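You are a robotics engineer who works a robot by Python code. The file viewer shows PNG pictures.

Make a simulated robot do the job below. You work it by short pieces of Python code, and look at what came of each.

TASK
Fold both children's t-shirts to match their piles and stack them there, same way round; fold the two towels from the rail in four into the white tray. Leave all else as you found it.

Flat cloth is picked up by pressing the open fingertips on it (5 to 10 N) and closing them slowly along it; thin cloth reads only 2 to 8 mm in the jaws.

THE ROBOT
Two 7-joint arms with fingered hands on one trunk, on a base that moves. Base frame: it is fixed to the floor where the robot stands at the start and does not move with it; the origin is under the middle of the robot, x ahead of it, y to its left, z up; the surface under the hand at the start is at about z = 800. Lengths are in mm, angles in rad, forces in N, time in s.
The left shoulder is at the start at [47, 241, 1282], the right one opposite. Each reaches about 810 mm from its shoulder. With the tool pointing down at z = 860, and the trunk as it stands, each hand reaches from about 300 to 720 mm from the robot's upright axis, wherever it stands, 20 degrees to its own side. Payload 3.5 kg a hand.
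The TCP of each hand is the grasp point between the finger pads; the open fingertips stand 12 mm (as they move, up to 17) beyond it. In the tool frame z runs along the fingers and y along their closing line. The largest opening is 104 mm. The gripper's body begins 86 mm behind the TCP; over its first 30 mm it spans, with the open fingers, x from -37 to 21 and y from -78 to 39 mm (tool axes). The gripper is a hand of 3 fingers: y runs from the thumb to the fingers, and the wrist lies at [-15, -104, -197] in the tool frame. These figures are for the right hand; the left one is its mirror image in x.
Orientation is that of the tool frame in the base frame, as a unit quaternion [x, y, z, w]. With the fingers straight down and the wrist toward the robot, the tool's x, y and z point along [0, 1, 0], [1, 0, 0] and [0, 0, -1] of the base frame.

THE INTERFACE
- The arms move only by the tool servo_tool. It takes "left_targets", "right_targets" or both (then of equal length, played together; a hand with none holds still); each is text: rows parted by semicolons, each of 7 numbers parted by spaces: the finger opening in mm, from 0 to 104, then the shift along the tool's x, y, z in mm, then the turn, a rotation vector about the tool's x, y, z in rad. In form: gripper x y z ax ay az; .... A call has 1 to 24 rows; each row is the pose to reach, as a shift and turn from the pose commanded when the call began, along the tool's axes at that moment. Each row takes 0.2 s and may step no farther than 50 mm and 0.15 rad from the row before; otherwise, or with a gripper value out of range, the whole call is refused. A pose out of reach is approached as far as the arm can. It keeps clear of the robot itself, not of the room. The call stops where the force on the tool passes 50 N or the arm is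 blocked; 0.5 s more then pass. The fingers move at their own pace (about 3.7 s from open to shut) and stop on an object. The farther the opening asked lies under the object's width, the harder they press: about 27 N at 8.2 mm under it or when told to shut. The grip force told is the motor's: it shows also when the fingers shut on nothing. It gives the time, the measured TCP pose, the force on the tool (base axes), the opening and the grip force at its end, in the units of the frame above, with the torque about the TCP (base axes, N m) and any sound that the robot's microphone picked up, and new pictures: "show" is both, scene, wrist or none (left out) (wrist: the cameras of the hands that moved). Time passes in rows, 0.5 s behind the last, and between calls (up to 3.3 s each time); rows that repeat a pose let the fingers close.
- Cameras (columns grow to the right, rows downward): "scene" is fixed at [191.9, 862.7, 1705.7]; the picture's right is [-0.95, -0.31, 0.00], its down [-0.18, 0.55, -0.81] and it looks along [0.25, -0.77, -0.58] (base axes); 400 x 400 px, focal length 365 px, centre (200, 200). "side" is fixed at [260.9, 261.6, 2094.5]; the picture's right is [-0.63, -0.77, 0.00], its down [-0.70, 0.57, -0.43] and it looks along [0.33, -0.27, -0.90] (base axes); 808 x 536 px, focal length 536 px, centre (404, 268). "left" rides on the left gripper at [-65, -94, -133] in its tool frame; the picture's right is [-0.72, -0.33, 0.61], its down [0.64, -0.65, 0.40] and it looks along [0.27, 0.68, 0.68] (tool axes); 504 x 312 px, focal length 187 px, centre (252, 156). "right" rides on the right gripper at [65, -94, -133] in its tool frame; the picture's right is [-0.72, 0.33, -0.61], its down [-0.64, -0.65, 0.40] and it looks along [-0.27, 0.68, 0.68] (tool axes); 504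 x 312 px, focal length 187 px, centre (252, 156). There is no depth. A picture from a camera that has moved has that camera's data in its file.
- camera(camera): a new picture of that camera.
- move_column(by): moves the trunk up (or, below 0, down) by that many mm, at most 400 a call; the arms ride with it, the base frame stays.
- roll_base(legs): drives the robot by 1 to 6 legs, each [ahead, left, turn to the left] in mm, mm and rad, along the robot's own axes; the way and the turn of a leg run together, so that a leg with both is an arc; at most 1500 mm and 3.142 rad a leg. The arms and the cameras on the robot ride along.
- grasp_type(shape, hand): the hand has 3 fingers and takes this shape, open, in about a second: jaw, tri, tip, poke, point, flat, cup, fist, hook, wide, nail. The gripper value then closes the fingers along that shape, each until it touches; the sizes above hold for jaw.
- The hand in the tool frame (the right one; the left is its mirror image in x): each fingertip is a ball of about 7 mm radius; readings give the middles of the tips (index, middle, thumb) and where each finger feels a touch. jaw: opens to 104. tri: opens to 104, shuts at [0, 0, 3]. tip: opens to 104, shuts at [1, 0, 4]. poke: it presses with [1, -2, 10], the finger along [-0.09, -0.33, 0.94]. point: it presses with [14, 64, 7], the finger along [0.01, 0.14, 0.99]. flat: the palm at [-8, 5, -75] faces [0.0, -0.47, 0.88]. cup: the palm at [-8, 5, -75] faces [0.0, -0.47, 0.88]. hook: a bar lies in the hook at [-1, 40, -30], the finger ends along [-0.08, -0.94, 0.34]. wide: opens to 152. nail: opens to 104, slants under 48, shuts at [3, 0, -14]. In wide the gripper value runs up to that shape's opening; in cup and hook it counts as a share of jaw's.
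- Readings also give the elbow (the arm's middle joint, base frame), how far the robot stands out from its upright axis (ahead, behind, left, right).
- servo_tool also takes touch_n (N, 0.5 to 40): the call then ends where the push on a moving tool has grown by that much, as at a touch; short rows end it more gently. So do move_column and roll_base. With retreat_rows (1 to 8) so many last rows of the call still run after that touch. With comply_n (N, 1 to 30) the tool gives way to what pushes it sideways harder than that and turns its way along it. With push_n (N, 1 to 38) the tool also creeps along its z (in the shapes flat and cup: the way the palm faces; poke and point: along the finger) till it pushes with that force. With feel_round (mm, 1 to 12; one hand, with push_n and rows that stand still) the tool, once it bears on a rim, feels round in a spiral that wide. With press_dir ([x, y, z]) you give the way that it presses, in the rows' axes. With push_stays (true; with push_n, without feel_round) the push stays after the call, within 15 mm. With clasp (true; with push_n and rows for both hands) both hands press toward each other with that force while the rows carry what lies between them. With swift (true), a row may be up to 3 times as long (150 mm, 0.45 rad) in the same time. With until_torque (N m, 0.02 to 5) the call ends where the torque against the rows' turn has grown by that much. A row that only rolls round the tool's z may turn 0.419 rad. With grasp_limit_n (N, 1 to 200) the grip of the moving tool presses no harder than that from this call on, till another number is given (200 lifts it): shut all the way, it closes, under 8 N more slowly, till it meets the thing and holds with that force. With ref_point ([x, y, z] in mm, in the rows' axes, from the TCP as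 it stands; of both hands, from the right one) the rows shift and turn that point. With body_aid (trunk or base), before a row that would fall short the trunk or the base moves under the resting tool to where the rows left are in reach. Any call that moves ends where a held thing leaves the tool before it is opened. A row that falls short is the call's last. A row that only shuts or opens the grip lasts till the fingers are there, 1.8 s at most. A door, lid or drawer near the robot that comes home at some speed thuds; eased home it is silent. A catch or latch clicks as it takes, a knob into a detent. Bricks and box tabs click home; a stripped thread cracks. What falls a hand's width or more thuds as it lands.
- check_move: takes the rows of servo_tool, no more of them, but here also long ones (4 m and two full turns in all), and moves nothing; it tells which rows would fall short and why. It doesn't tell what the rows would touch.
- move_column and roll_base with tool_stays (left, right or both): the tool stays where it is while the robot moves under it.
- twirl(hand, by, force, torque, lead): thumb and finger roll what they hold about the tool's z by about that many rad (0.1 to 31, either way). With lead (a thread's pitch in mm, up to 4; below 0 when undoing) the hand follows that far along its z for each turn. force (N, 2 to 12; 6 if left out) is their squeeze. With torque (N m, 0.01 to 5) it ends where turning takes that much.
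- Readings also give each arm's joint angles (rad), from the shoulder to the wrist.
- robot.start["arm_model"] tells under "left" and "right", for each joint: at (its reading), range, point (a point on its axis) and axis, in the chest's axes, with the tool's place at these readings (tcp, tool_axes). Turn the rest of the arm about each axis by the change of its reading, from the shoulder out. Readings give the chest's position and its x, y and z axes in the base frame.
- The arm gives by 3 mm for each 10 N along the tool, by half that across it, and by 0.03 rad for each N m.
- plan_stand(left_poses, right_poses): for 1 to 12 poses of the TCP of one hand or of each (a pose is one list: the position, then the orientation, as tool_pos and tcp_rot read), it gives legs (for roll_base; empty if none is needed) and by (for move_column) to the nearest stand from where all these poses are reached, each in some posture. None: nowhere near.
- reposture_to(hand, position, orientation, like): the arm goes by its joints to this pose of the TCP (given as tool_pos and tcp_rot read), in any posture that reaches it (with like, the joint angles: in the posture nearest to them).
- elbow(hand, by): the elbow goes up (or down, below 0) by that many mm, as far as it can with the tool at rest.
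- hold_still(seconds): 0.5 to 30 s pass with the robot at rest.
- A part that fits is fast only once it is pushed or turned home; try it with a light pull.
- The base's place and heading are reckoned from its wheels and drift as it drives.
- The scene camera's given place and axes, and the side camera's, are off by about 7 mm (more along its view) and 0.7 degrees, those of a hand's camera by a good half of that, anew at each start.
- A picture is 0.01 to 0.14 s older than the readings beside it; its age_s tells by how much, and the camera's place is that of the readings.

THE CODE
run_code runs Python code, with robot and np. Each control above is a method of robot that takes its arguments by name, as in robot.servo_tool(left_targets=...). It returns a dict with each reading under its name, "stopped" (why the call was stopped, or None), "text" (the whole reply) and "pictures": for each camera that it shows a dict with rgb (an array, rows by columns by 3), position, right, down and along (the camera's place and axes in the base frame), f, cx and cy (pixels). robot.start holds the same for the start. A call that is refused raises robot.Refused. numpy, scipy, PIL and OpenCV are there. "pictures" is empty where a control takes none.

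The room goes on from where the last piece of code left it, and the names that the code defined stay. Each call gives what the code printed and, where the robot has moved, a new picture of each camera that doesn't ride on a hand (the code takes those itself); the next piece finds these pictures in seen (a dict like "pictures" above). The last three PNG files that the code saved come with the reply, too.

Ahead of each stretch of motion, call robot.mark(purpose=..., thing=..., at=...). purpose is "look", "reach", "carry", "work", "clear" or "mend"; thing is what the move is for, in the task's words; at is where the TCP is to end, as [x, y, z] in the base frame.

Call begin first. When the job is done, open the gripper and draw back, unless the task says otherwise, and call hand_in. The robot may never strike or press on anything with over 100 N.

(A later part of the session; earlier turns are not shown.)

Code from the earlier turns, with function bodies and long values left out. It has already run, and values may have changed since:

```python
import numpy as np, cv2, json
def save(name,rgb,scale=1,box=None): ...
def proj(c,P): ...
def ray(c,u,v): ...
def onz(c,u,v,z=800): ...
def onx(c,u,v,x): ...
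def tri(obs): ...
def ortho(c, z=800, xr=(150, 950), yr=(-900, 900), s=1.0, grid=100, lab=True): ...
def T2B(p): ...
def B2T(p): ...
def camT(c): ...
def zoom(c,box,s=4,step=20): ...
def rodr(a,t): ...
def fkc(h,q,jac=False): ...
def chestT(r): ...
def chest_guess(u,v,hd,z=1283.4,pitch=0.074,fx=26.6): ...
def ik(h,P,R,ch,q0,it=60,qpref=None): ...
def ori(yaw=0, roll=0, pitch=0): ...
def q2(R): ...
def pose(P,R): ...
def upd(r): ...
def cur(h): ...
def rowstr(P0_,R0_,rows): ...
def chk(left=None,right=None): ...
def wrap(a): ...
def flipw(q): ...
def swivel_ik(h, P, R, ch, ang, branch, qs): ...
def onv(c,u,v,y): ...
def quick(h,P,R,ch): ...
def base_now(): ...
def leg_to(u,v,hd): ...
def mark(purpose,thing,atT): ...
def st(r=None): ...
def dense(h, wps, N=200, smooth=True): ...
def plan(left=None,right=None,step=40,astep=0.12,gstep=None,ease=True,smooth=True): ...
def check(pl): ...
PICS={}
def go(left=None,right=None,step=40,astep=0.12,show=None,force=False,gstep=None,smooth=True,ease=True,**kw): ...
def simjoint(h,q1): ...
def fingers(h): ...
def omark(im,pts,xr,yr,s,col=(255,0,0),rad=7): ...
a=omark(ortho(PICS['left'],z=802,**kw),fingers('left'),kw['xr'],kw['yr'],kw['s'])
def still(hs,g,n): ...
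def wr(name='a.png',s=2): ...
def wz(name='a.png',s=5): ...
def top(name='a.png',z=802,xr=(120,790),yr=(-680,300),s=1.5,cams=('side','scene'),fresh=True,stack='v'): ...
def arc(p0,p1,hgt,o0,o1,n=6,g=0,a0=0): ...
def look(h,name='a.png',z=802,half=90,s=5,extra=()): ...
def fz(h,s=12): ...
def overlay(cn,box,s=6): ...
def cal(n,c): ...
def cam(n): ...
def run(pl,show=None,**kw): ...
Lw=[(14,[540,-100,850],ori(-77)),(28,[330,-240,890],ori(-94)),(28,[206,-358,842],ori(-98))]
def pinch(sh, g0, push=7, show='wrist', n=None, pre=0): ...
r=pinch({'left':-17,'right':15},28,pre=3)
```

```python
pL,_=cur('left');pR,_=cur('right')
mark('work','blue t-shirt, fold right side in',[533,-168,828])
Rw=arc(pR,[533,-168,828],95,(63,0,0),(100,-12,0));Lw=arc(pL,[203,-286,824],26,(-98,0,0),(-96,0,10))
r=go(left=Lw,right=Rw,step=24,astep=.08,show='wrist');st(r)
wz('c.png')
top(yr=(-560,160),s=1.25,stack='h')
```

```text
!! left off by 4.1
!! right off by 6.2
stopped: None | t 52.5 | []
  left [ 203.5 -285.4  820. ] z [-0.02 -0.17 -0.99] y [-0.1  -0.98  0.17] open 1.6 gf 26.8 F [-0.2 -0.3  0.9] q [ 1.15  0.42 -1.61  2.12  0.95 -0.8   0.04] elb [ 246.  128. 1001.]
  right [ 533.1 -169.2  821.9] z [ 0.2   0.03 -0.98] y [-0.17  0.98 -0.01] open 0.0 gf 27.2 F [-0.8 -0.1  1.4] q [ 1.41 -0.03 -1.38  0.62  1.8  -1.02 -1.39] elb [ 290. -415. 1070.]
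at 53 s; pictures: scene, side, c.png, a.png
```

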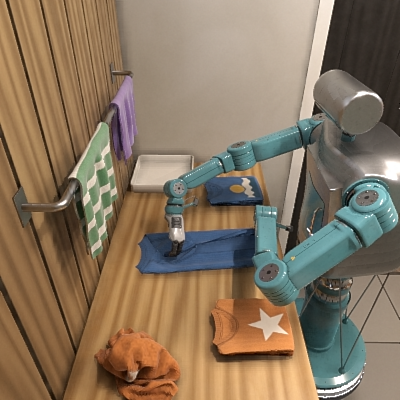

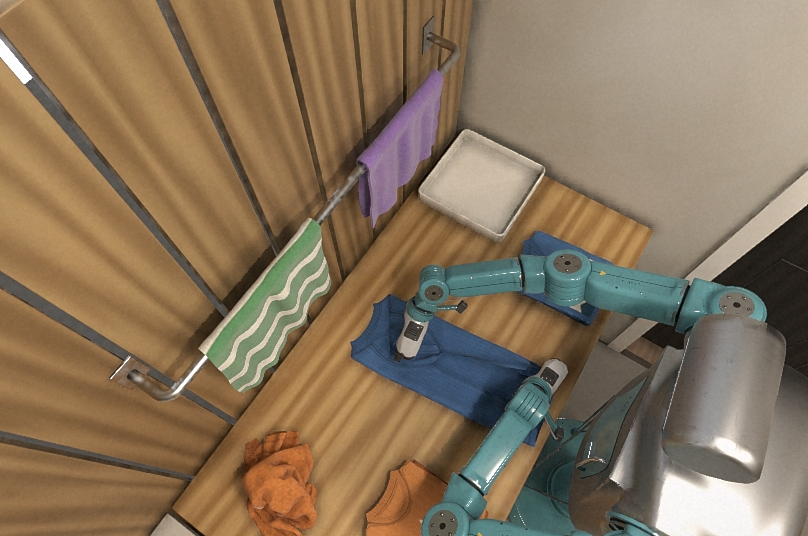

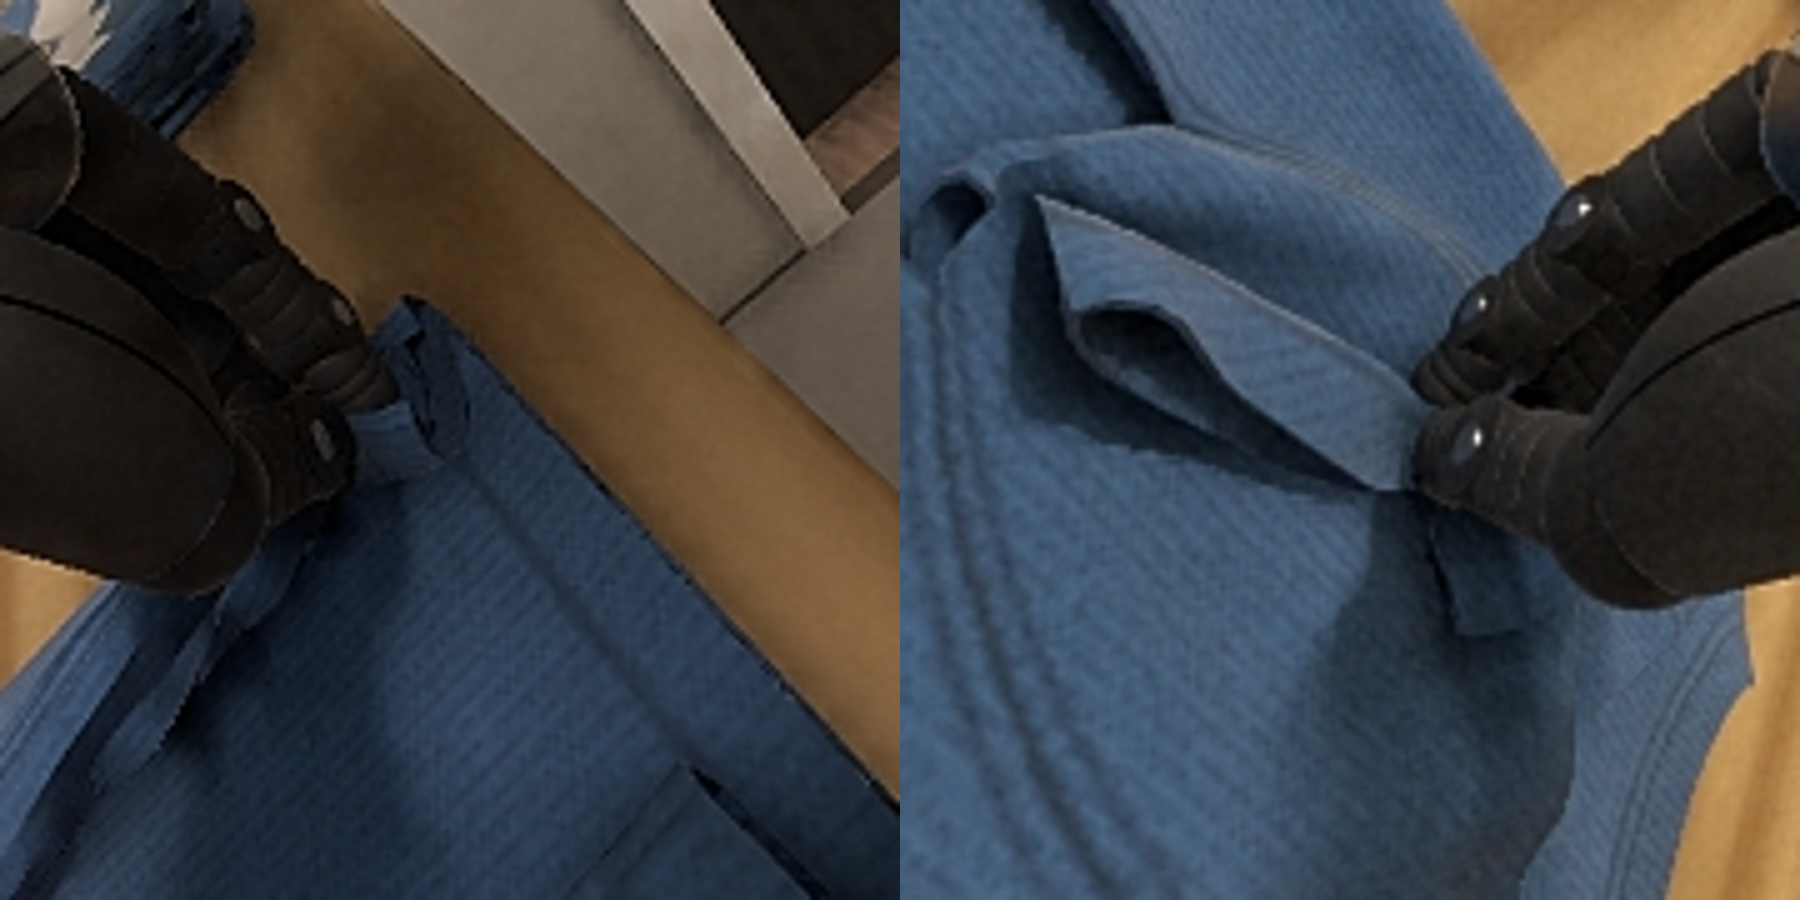

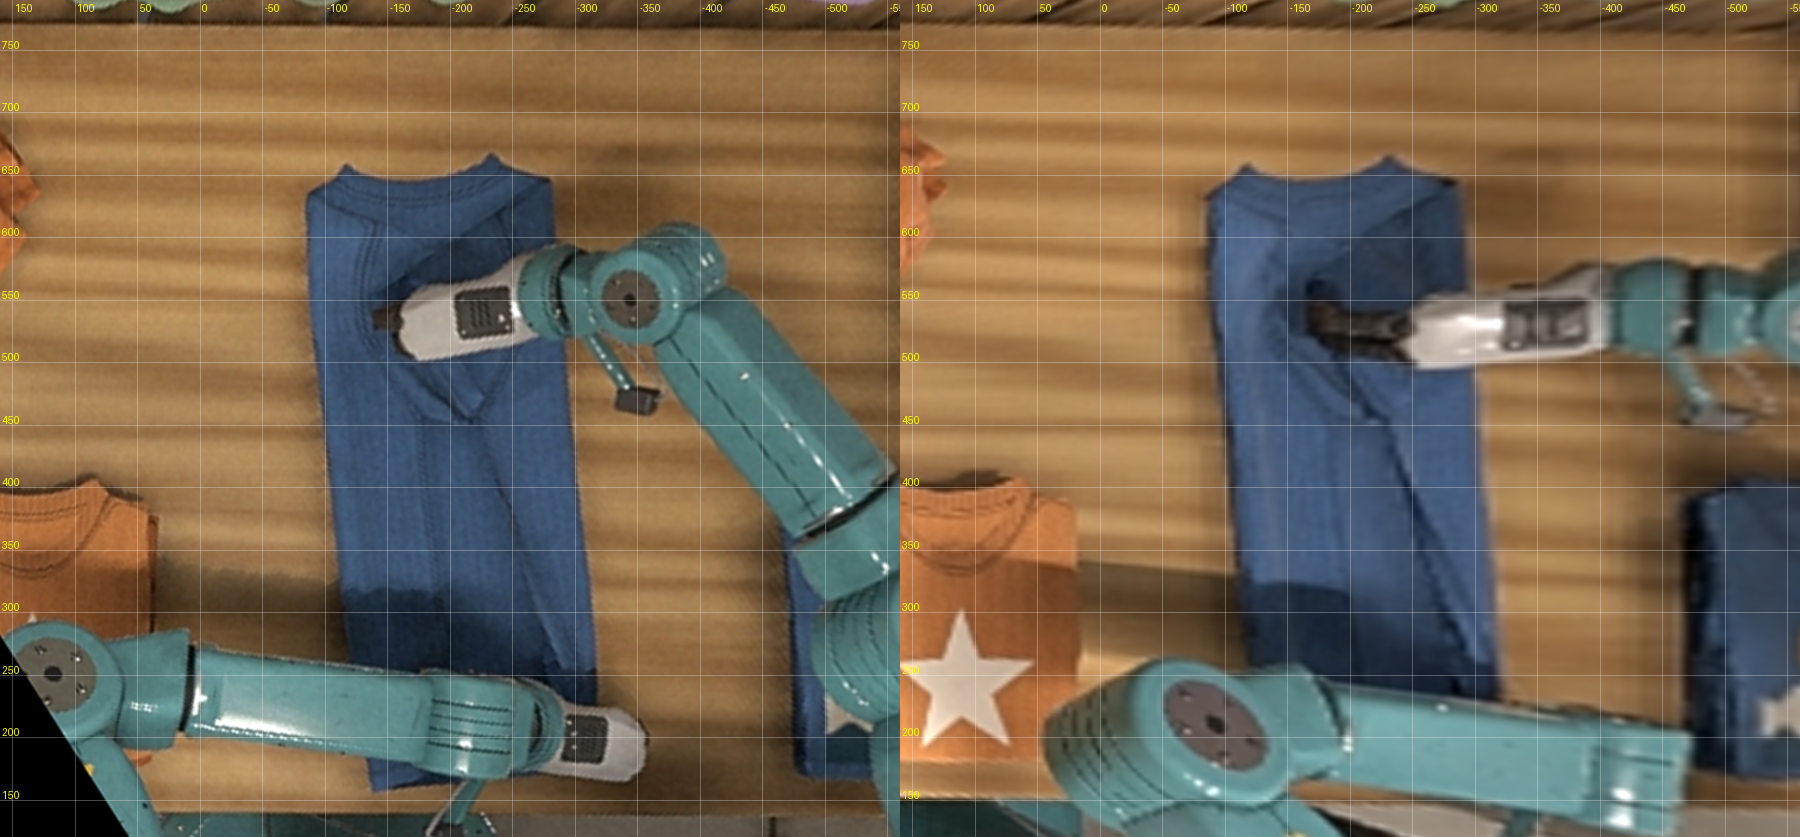

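```python
mark('clear','blue t-shirt, right side',[528,-120,870])
Rw=[(14,[532,-162,823],ori(100,-12,0)),(16,[530,-135,823],ori(97,-14,0))]
Lw=[(14,[203,-279,820],ori(-96,0,8)),(16,[200,-250,819],ori(-96,0,4))]
r=go(left=Lw,right=Rw,step=12,astep=.08,gstep=5.5,show='wrist');st(r)
wz('c.png')
top(yr=(-560,160),s=1.25,stack='h')
```

```text
stopped: None | t 54.1 | []
  left [ 200.4 -250.   818.8] z [-0.01 -0.07 -1.  ] y [-0.11 -0.99  0.07] open 16.1 gf 0.0 F [-0.1 -0.7 -0.3] q [ 1.19  0.49 -1.62  2.2   0.96 -0.89  0.06] elb [ 245.  146. 1013.]
  right [ 529.7 -135.2  822.1] z [ 0.24  0.02 -0.97] y [-0.12  0.99 -0.  ] open 15.4 gf 0.0 F [-0.3 -0.1  0.6] q [ 1.41 -0.06 -1.41  0.68  1.73 -0.92 -1.25] elb [ 287. -405. 1068.]
at 54 s; pictures: scene, side, c.png, a.png
```

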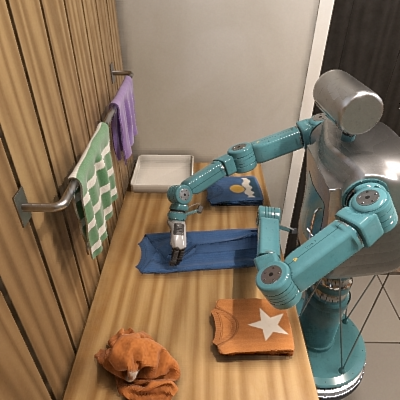

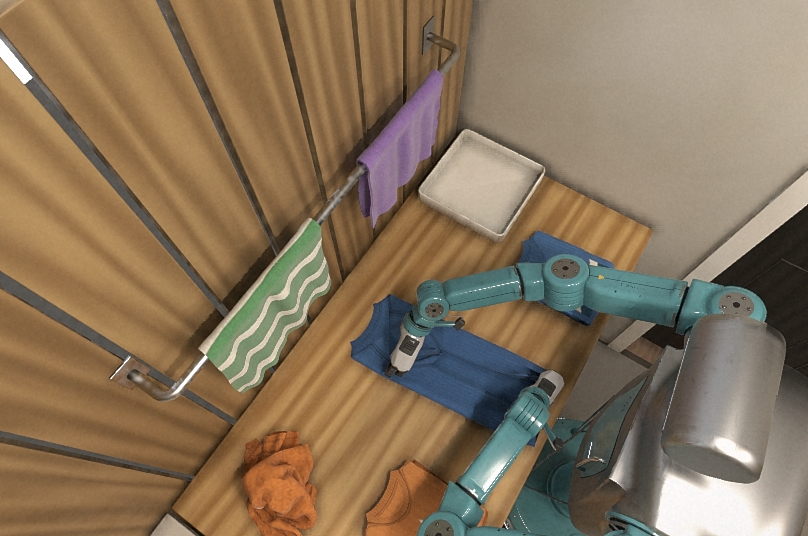

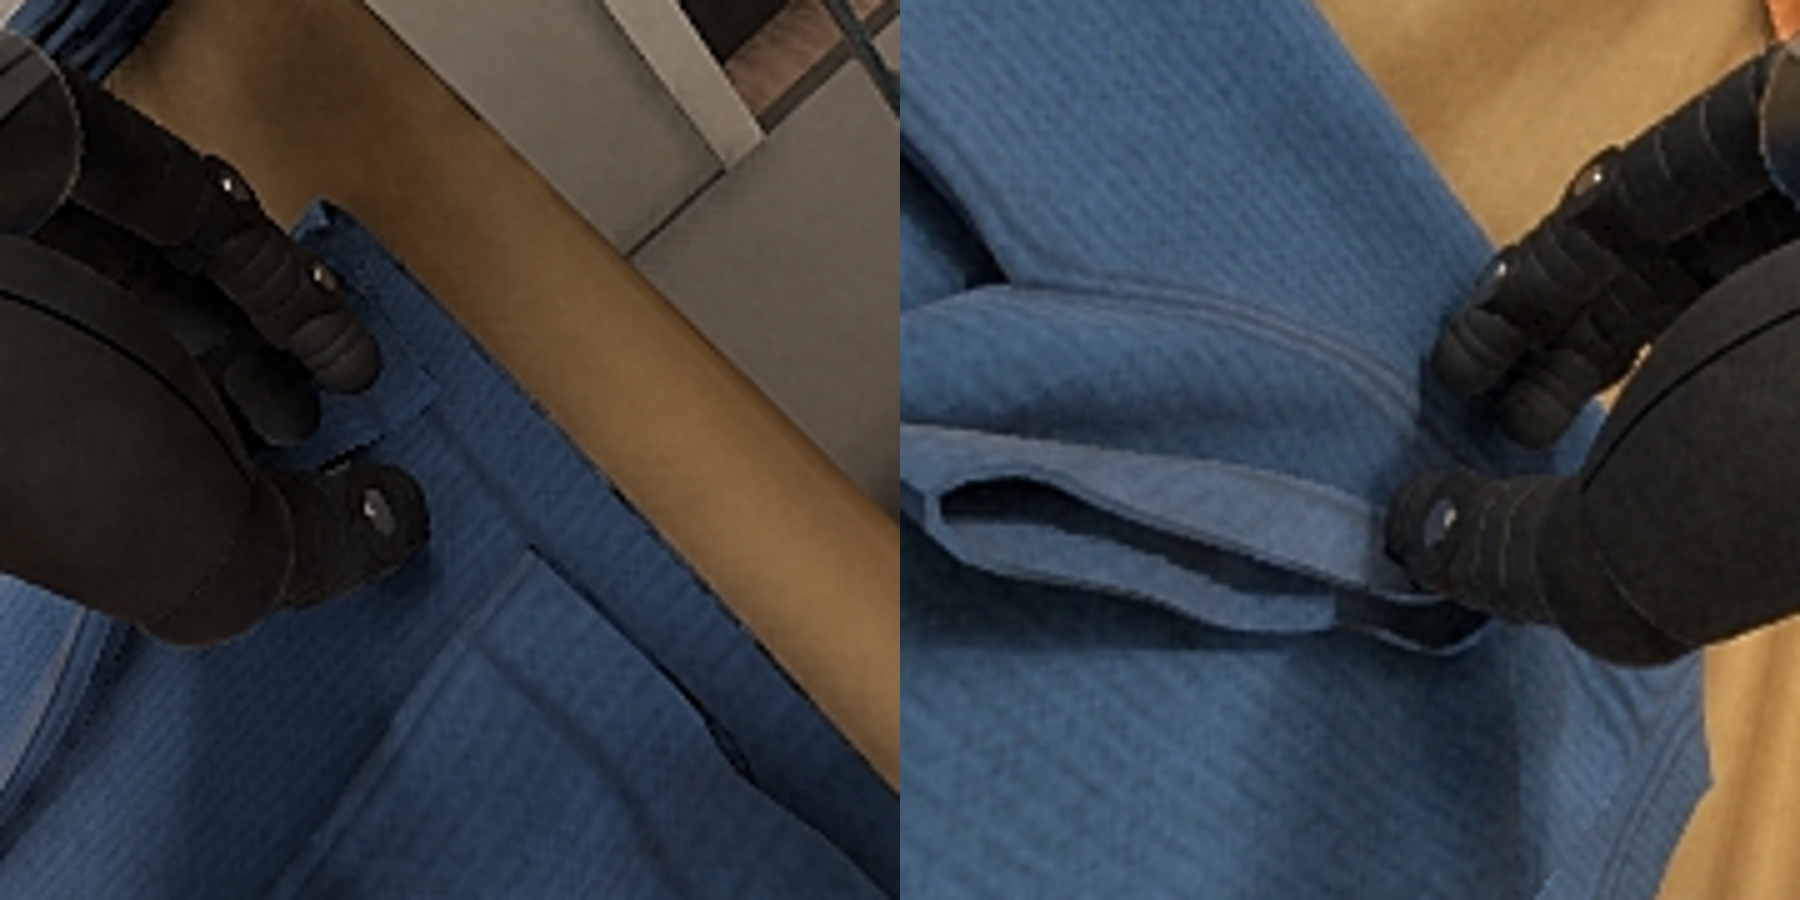

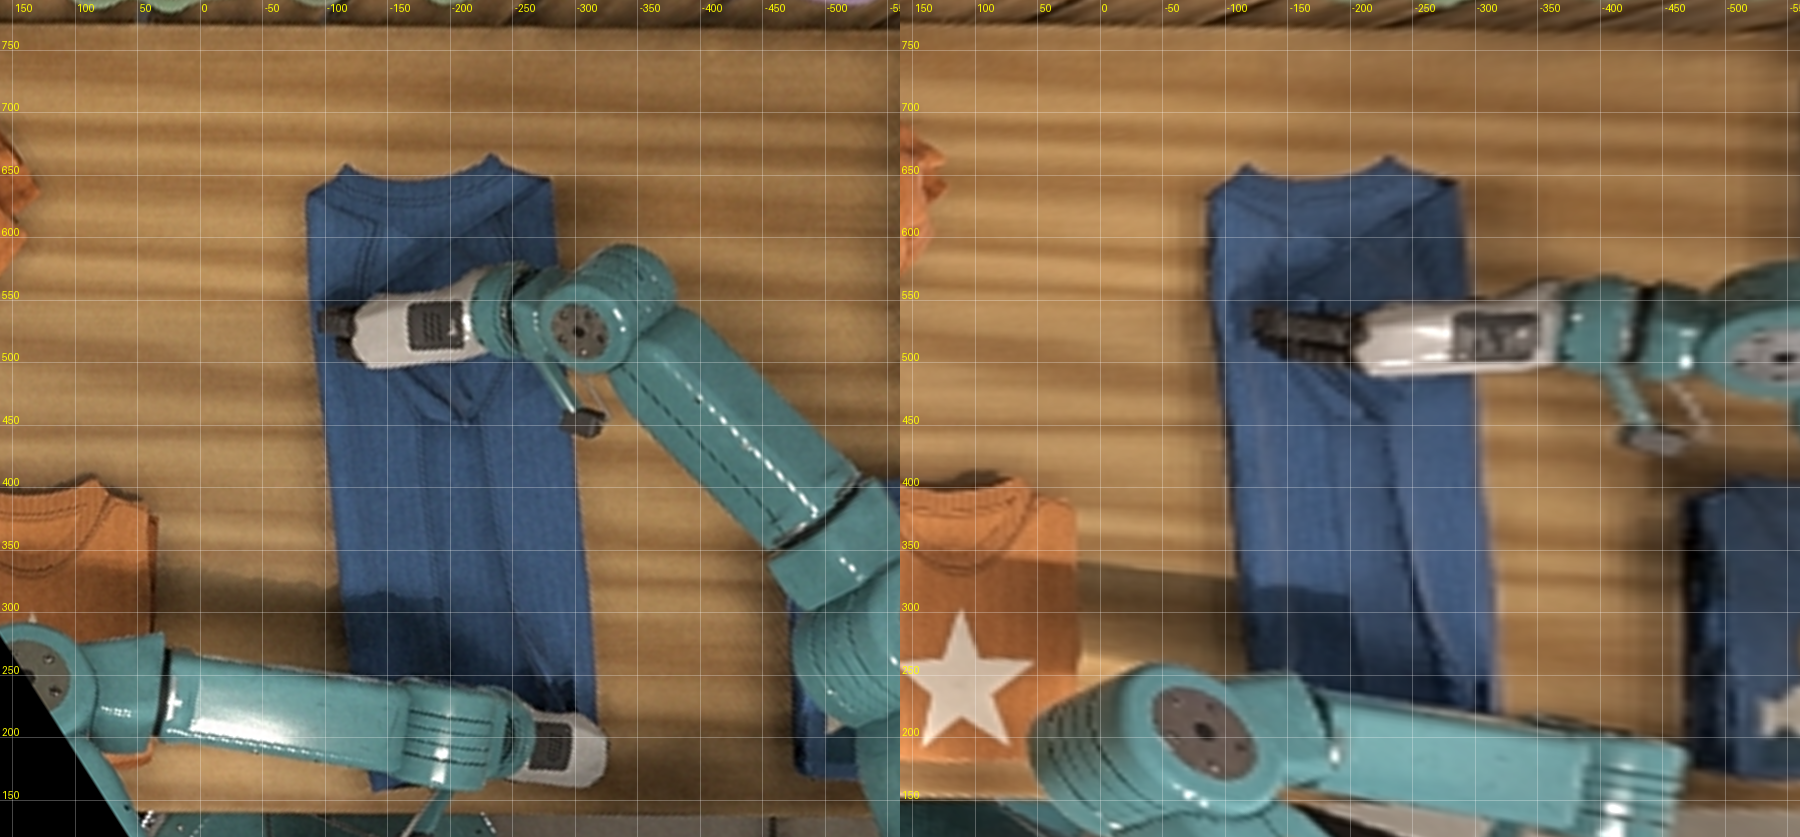

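```python
mark('mend','blue t-shirt, right cuff',[522,-115,824])
Rw=[(16,[528,-150,842],ori(100,-10,10)),(16,[520,-175,836],ori(104,-10,18)),(16,[520,-172,823],ori(104,-10,18))]
Lw=[(16,[202,-248,835],ori(-96,0,4)),(22,[212,-225,860],ori(-96,0,2)),(28,[215,-190,870],ori(-96,0,0))]
r=go(left=Lw,right=Rw,step=25,astep=.1,show='wrist');st(r);print(fingers('right'))
a=zoom(PICS['right'],(134,110,314,290),5,0)
r=go(right=[(16,[513,-128,822],ori(103,-10,18))],step=12,show='wrist');st(r)
save('c.png',np.hstack([a,zoom(PICS['right'],(134,110,314,290),5,0)]))
top(yr=(-560,160),s=1.25,stack='h')
```

```text
Traceback (most recent call last):
  File "code34", line 5, in <module>
    r=go(left=Lw,right=Rw,step=25,astep=.1,show='wrist');st(r);print(fingers('right'))
  File "code10", line 56, in go
    if 'short' in t and not force: raise RuntimeError(t)
                                   ^^^^^^^^^^^^^^^^^^^^^
RuntimeError: right hand would fall short: row 7 (row 7: the arm is stretched; short by 5.0 mm and 0.0 rad; the last pose is in reach with the trunk moved by -100.0 mm; with body_aid the robot looks for a place from which the rows are in reach)
at 54 s; pictures: scene, side
```

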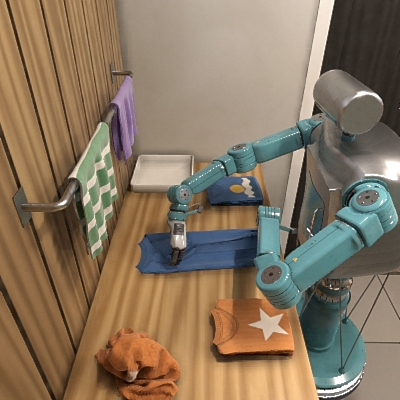

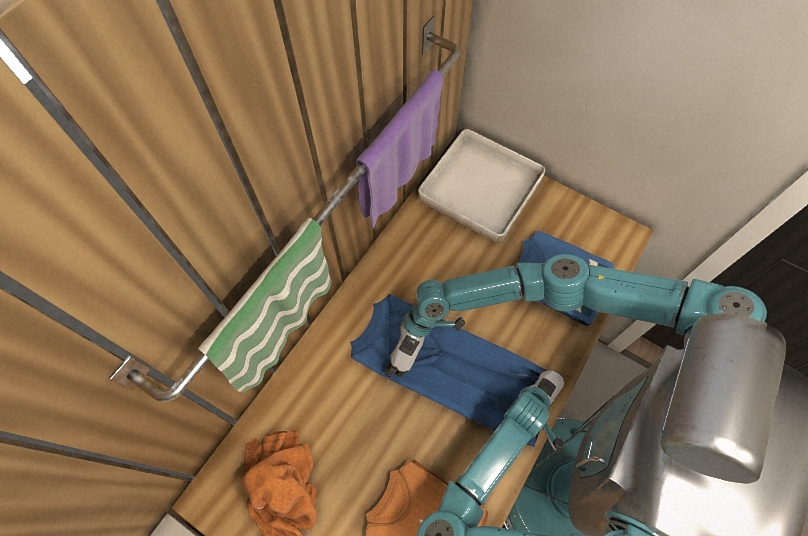

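```python
mark('mend','blue t-shirt, right cuff',[515,-128,823])
Rw=[(16,[527,-150,842],ori(93,-12,8)),(16,[520,-174,836],ori(90,-12,16)),(16,[520,-171,823.5],ori(90,-12,16))]
Lw=[(16,[202,-248,835],ori(-96,0,4)),(22,[212,-225,860],ori(-96,0,2)),(28,[215,-190,870],ori(-96,0,0))]
r=go(left=Lw,right=Rw,step=25,astep=.1,show='wrist');st(r);print(fingers('right'))
a=zoom(PICS['right'],(134,110,314,290),5,0)
r=go(right=[(16,[513,-126,822.5],ori(88,-12,16))],step=12,show='wrist');st(r)
save('c.png',np.hstack([a,zoom(PICS['right'],(134,110,314,290),5,0)]))
top(yr=(-560,160),s=1.25,stack='h')
```

```text
stopped: None | t 55.8 | []
  left [ 214.8 -190.3  870.6] z [-0.  0. -1.] y [-0.1  -0.99 -0.  ] open 27.3 gf 0.0 F [ 0.  -0.6  0.1] q [ 1.36  0.65 -1.56  2.34  1.19 -0.98  0.02] elb [ 247.  191. 1065.]
  right [ 520.1 -170.8  824. ] z [ 0.21  0.28 -0.94] y [-0.06  0.96  0.27] open 15.3 gf 0.2 F [-0.7  0.2  0.6] q [ 1.26  0.2  -1.28  0.95  1.89 -0.82 -1.35] elb [ 274. -484. 1030.]
[[ 514.31 -155.19  822.57]
 [ 530.35 -154.85  826.5 ]
 [ 521.68 -185.21  816.87]]
stopped: None | t 57.3 | []
  left [ 214.8 -190.3  870.3] z [-0.  0. -1.] y [-0.1  -0.99 -0.  ] open 27.3 gf 0.1 F [-0.2 -0.5  0.1] q [ 1.36  0.65 -1.56  2.34  1.19 -0.98  0.02] elb [ 247.  191. 1065.]
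  right [ 513.4 -125.8  822.5] z [ 0.21  0.27 -0.94] y [-0.03  0.96  0.27] open 17.4 gf 0.1 F [-0.3 -0.1  0.1] q [ 1.27  0.1  -1.3   0.92  1.82 -0.75 -1.24] elb [ 276. -455. 1030.]
at 57 s; pictures: scene, side, c.png, a.png
```

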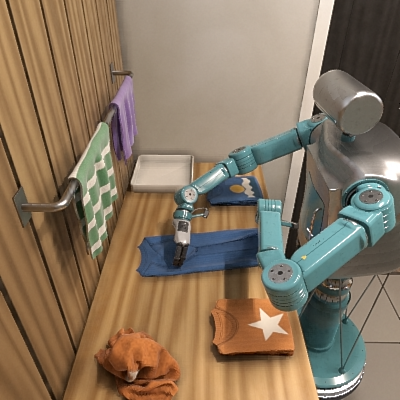

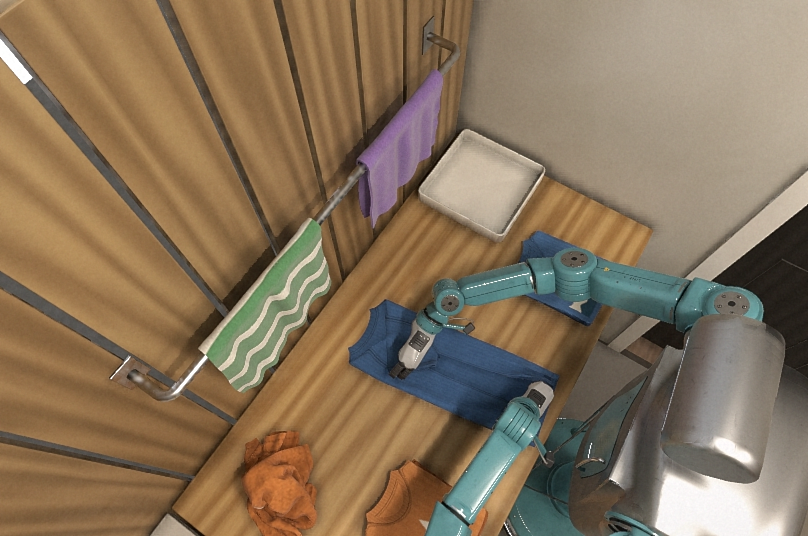

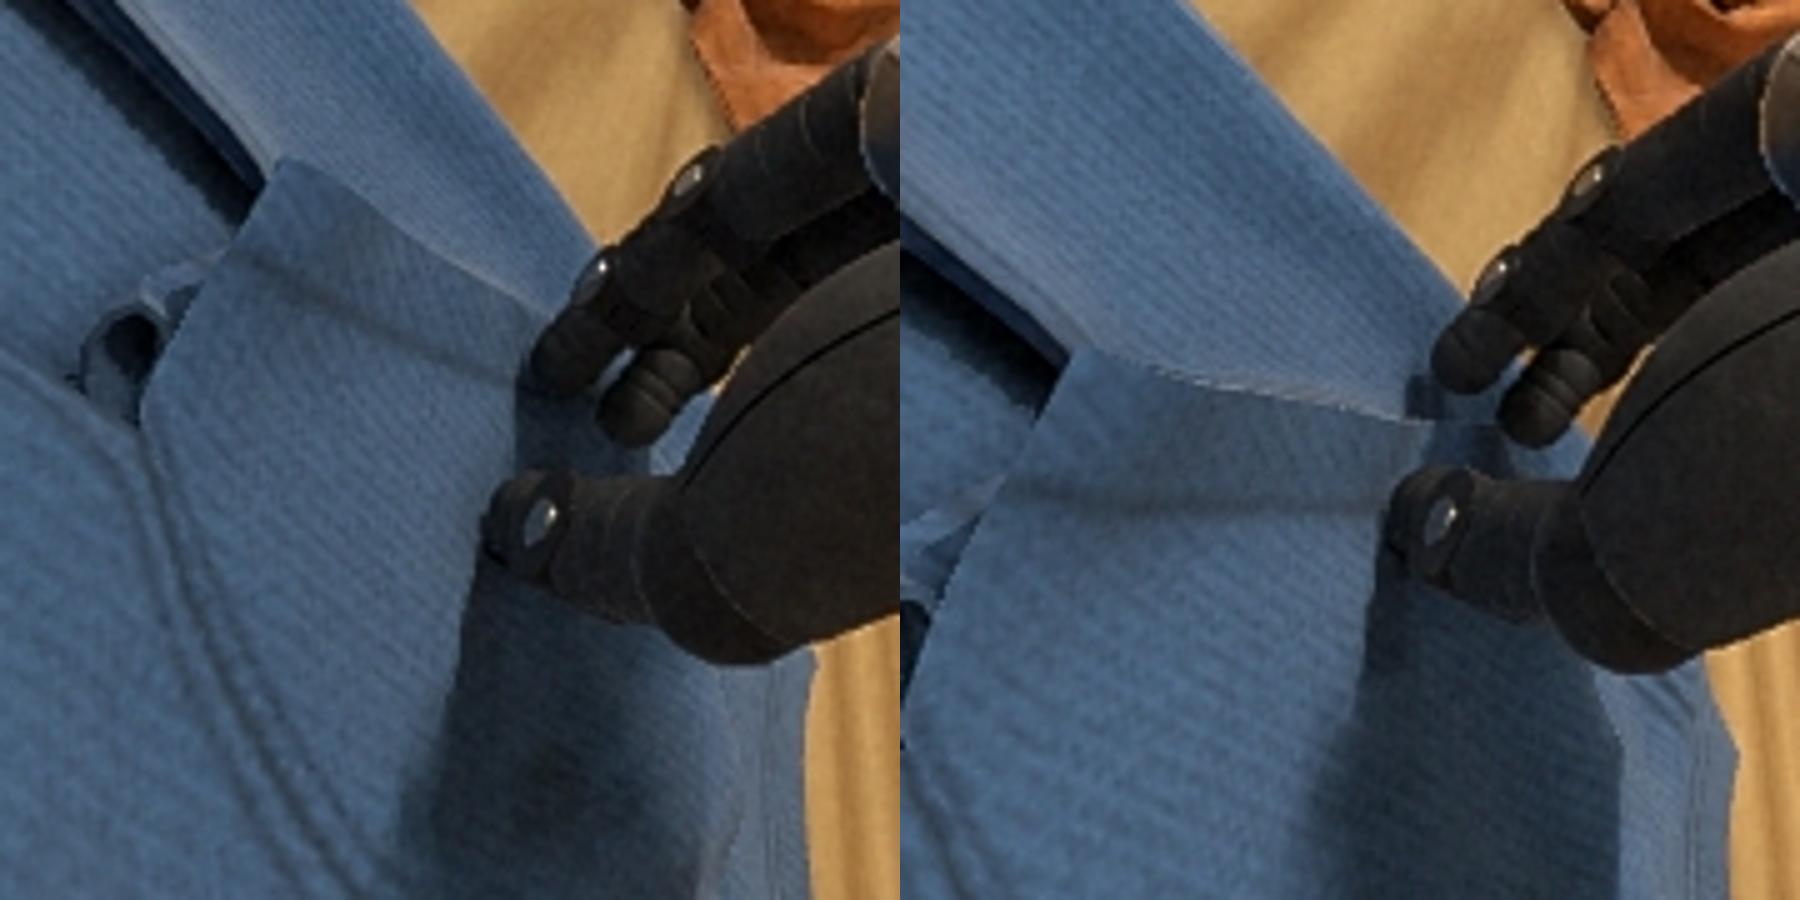

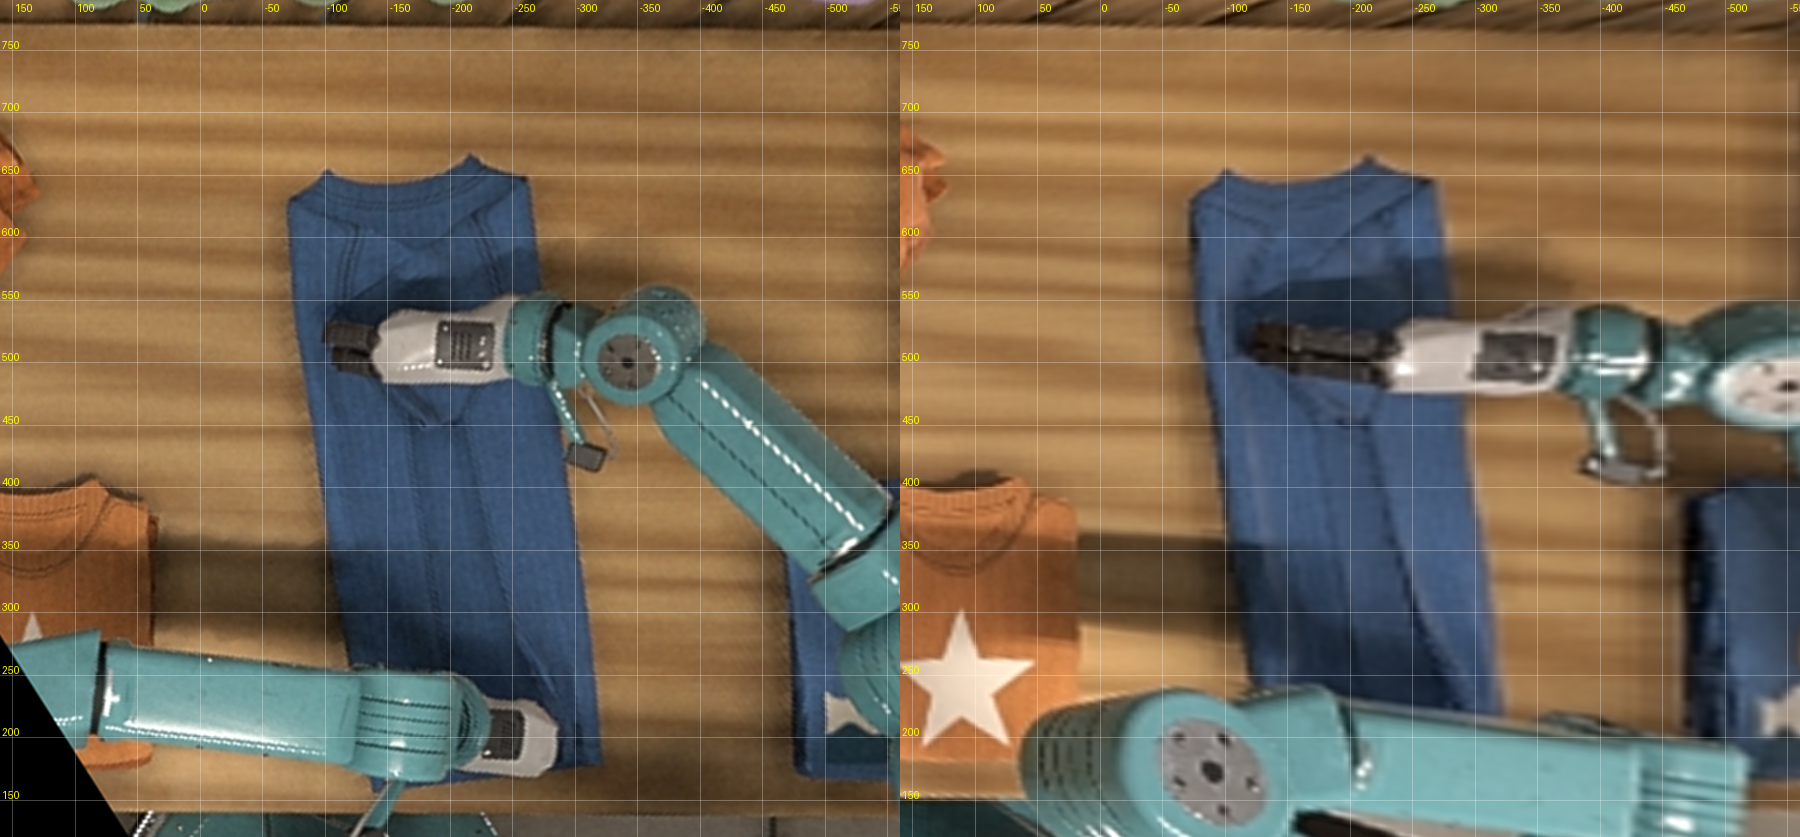

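```python
for pit in(0,5):
    Lw=[(26,[400,-110,900],ori(-55)),(26,[610,-93,850],ori(-7,0,pit)),(26,[620,-94,812],ori(-7,0,pit))]
    Rw=[(20,[515,-150,860],ori(82,-10,12)),(26,[620,-250,860],ori(30,0,pit)),(26,[632,-243,812],ori(23,0,pit))]
    print(pit,check(plan(left=Lw,right=Rw)))
```

```text
0 every row is in reach
5 every row is in reach
at 57 s; pictures: scene, side
```

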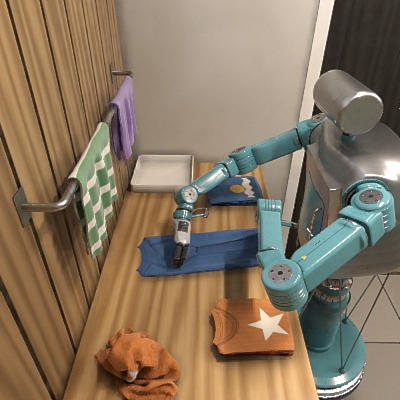

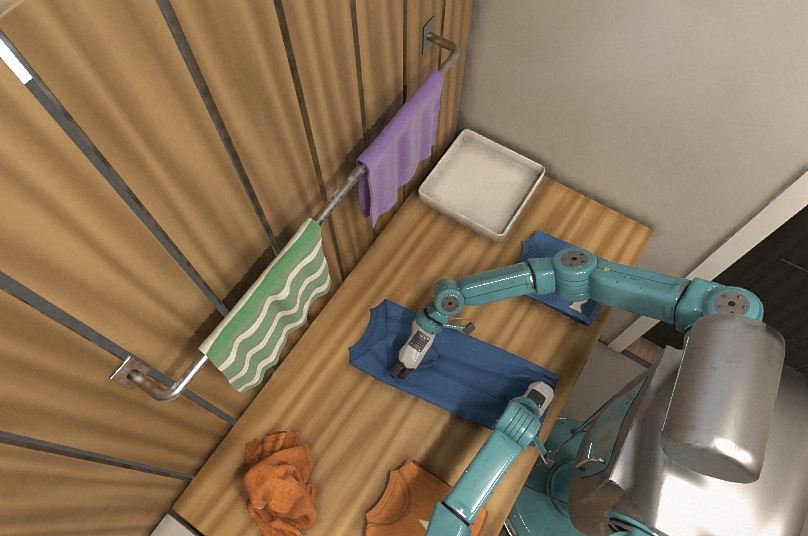

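```python
Lw=[(28,[270,-170,875],ori(-60)),(28,[309,-171,850],ori(-19))]
Rw=[(20,[490,-165,870],ori(78,-8,10)),(28,[321,-284,850],ori(30))]
Lw=[(28,[250,-160,880],ori(-75))]+Lw; Rw=[Rw[0],(26,[410,-270,880],ori(50)),Rw[1]]
print(check(plan(left=Lw+[(28,[309,-171,812],ori(-19)),(0,[330,-165,1060],ori(-19,0,10)),(0,[530,-165,825],ori(-19,0,-20))],right=Rw+[(28,[321,-284,812],ori(30)),(0,[335,-275,1060],ori(30,0,10)),(0,[535,-275,825],ori(30,0,-20))])))
```

```text
every row is in reach
at 57 s; pictures: scene, side
```

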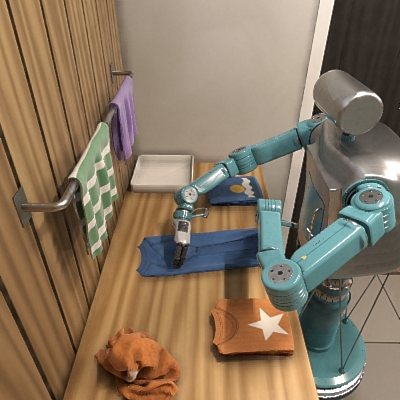

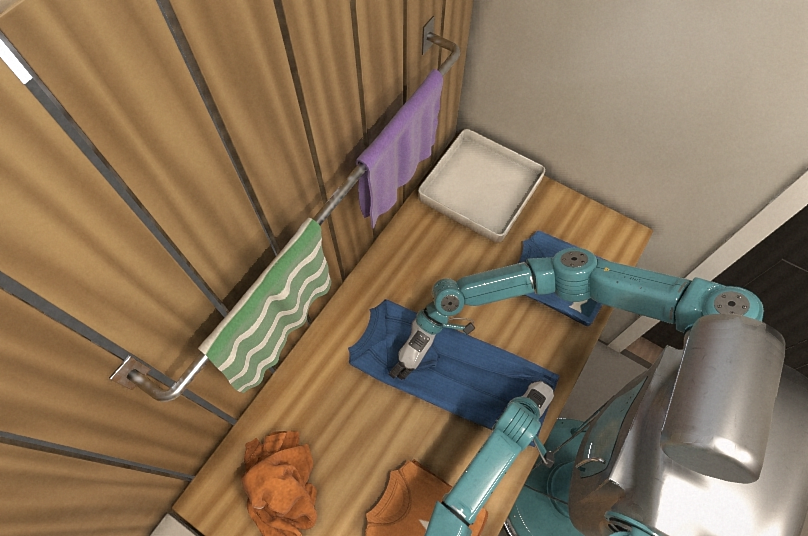

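```python
mark('reach','blue t-shirt, hem',[195,-228,850])
r=go(left=Lw,right=Rw,step=45);st(r)
r=upd(robot.roll_base(legs=[[-120.,0.,0.]]));st(r);print(base_now())
cam('left');cam('right')
save('a.png',np.hstack([look('left'),look('right')]))
top('b.png',yr=(-560,160),s=1.25,stack='h')
```

```text
stopped: None | t 60.7 | []
  left [ 308.5 -170.3  849.3] z [-0. -0. -1.] y [ 0.94 -0.33  0.  ] open 27.3 gf 0.0 F [-0.1 -0.1  0.6] q [ 1.1   0.51 -1.44  2.33  0.39 -1.64  1.29] elb [232. 154. 998.]
  right [ 319.8 -283.4  850.3] z [ 0.  0. -1.] y [0.87 0.5  0.  ] open 27.3 gf 0.0 F [ 0.1  0.5 -0.2] q [ 1.36  0.72 -1.65  2.35  0.54 -1.27  1.22] elb [ 228. -628. 1068.]
stopped: None | t 62.5 | []
  left [ 188.7 -169.6  850. ] z [-0. -0. -1.] y [ 0.94 -0.33  0.  ] open 27.4 gf 0.1 F [-0.1 -0.3  0.2] q [ 1.1   0.51 -1.44  2.33  0.4  -1.64  1.29] elb [112. 155. 999.]
  right [ 199.6 -282.7  850.4] z [-0.  0. -1.] y [ 0.87  0.5  -0.  ] open 27.3 gf 0.1 F [-0.2  0.6 -0.2] q [ 1.36  0.72 -1.65  2.34  0.54 -1.27  1.21] elb [ 108. -627. 1068.]
(np.float64(-195.75558503042907), np.float64(-203.46655973253797), np.float64(-0.009159265358979318))
at 62 s; pictures: scene, side, a.png, b.png
```

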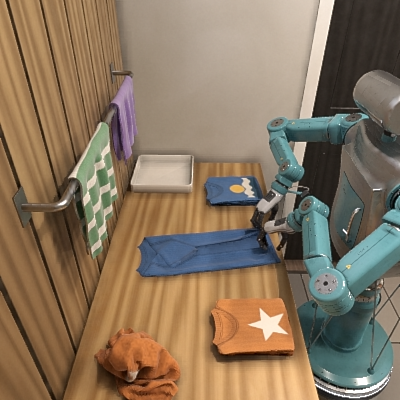

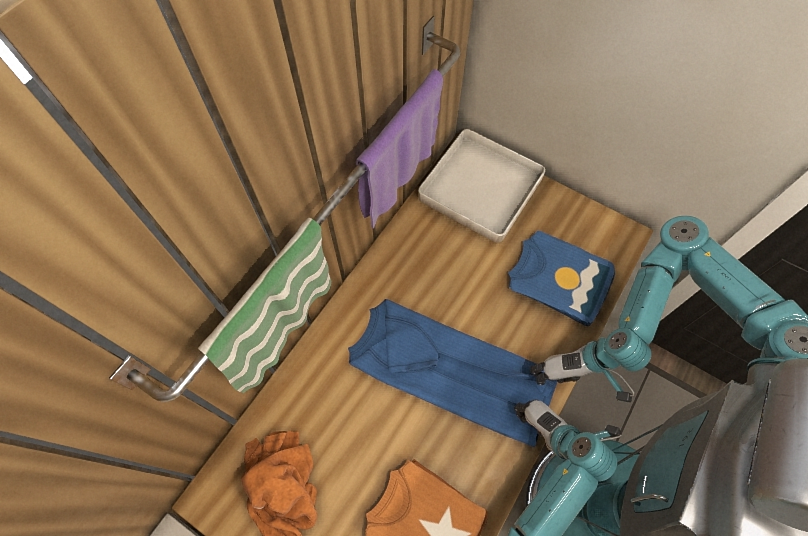

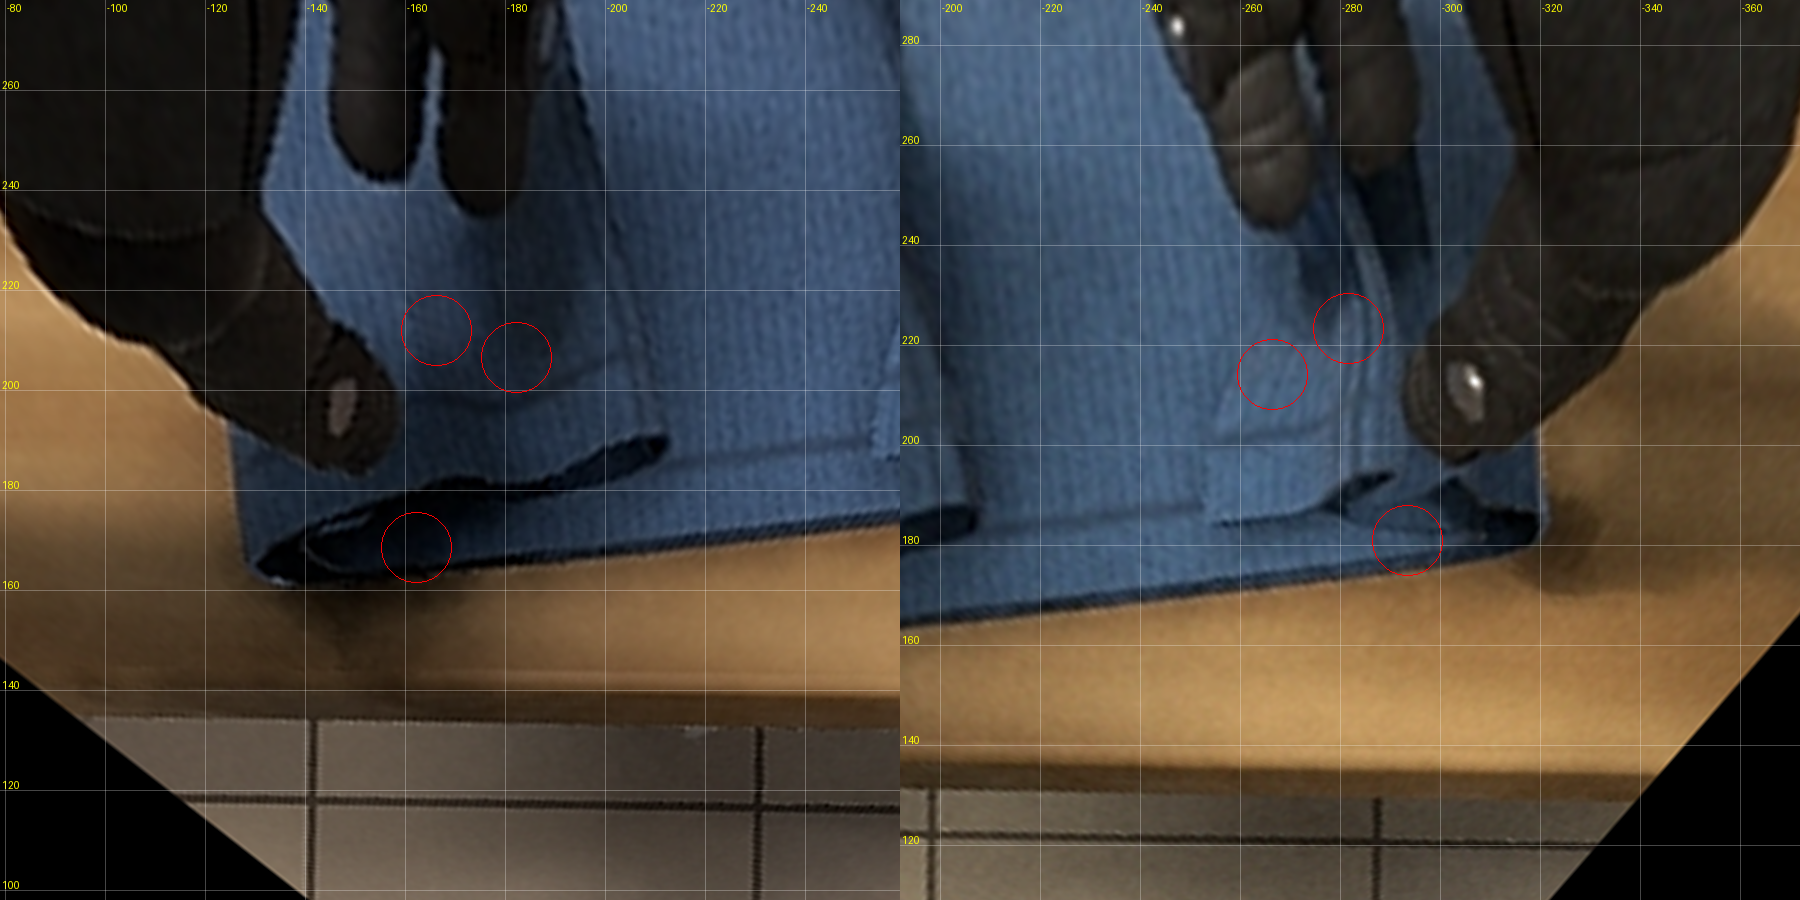

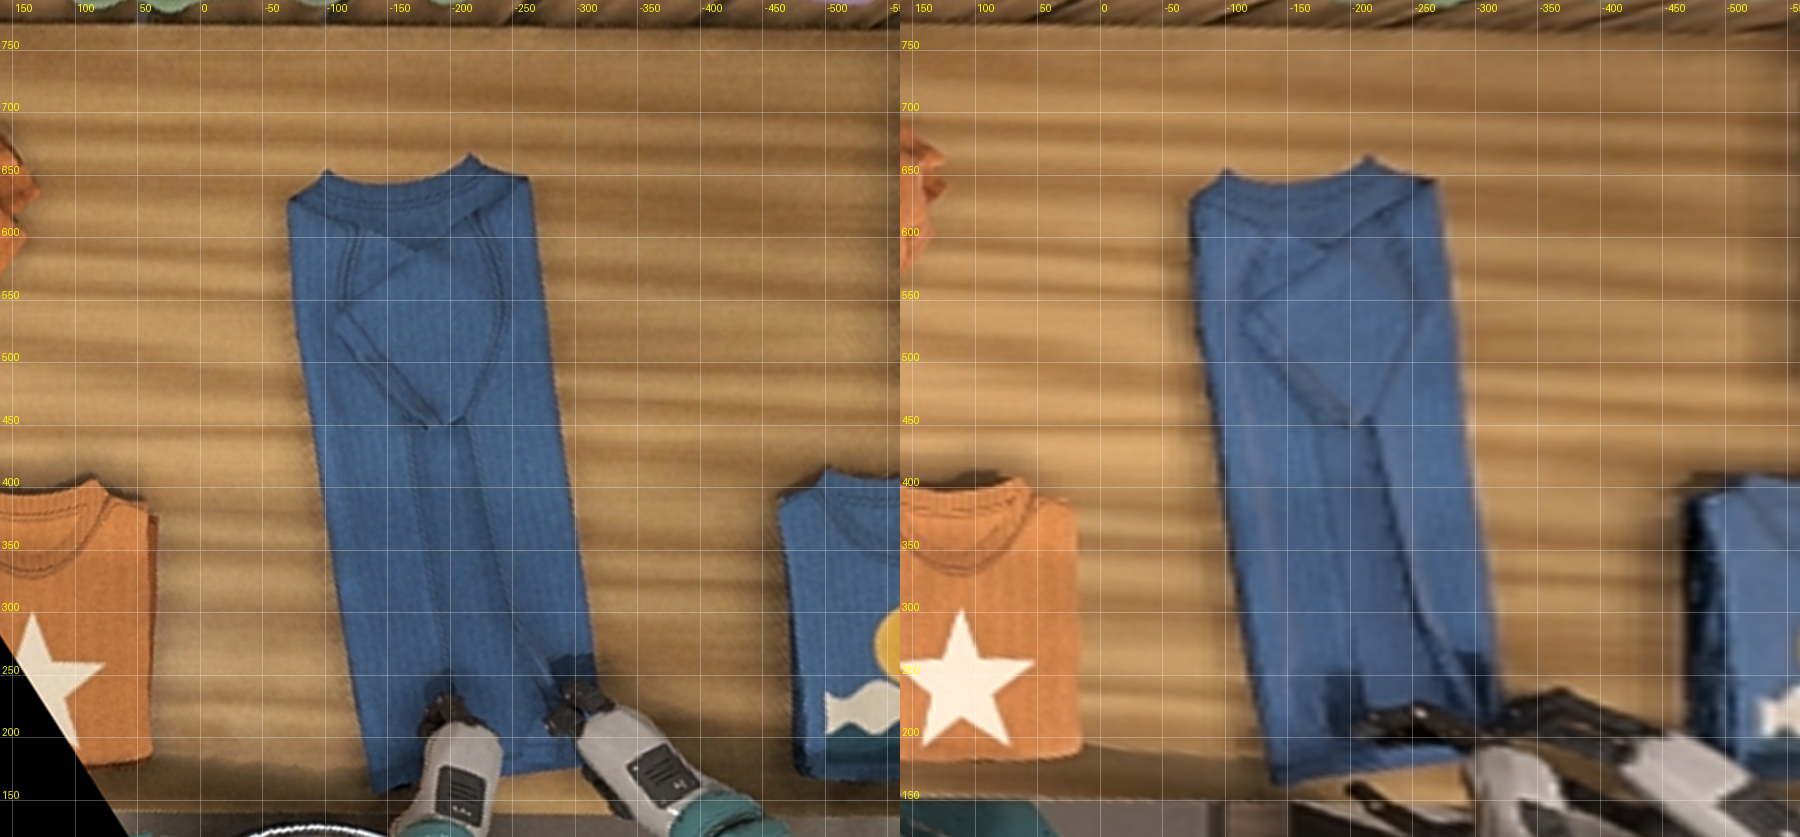

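```python
mark('reach','blue t-shirt, hem',[197,-227,816])
r=go(left=[(30,[192,-171,821],ori(-19))],right=[(30,[203,-282,821],ori(30))],step=15)
mark('work','blue t-shirt, pinch hem',[211,-225,814])
r=pinch({'left':15,'right':15},30,pre=4);st(r);wz('c.png')
```

```text
stopped: None | t 66.6 | []
  left [ 206.3 -176.2  813.2] z [ 0.   -0.01 -1.  ] y [ 0.94 -0.33  0.01] open 2.9 gf 27.0 F [-1.3 -1.   6.4] q [ 1.04  0.5  -1.46  2.2   0.32 -1.51  1.26] elb [103. 153. 986.]
  right [ 216.3 -273.8  813.4] z [ 0.  0. -1.] y [0.87 0.5  0.  ] open 8.4 gf 27.6 F [-0.3 -1.3  7.5] q [ 1.28  0.68 -1.67  2.21  0.46 -1.19  1.19] elb [ 107. -615. 1048.]
at 67 s; pictures: scene, side, c.png
```

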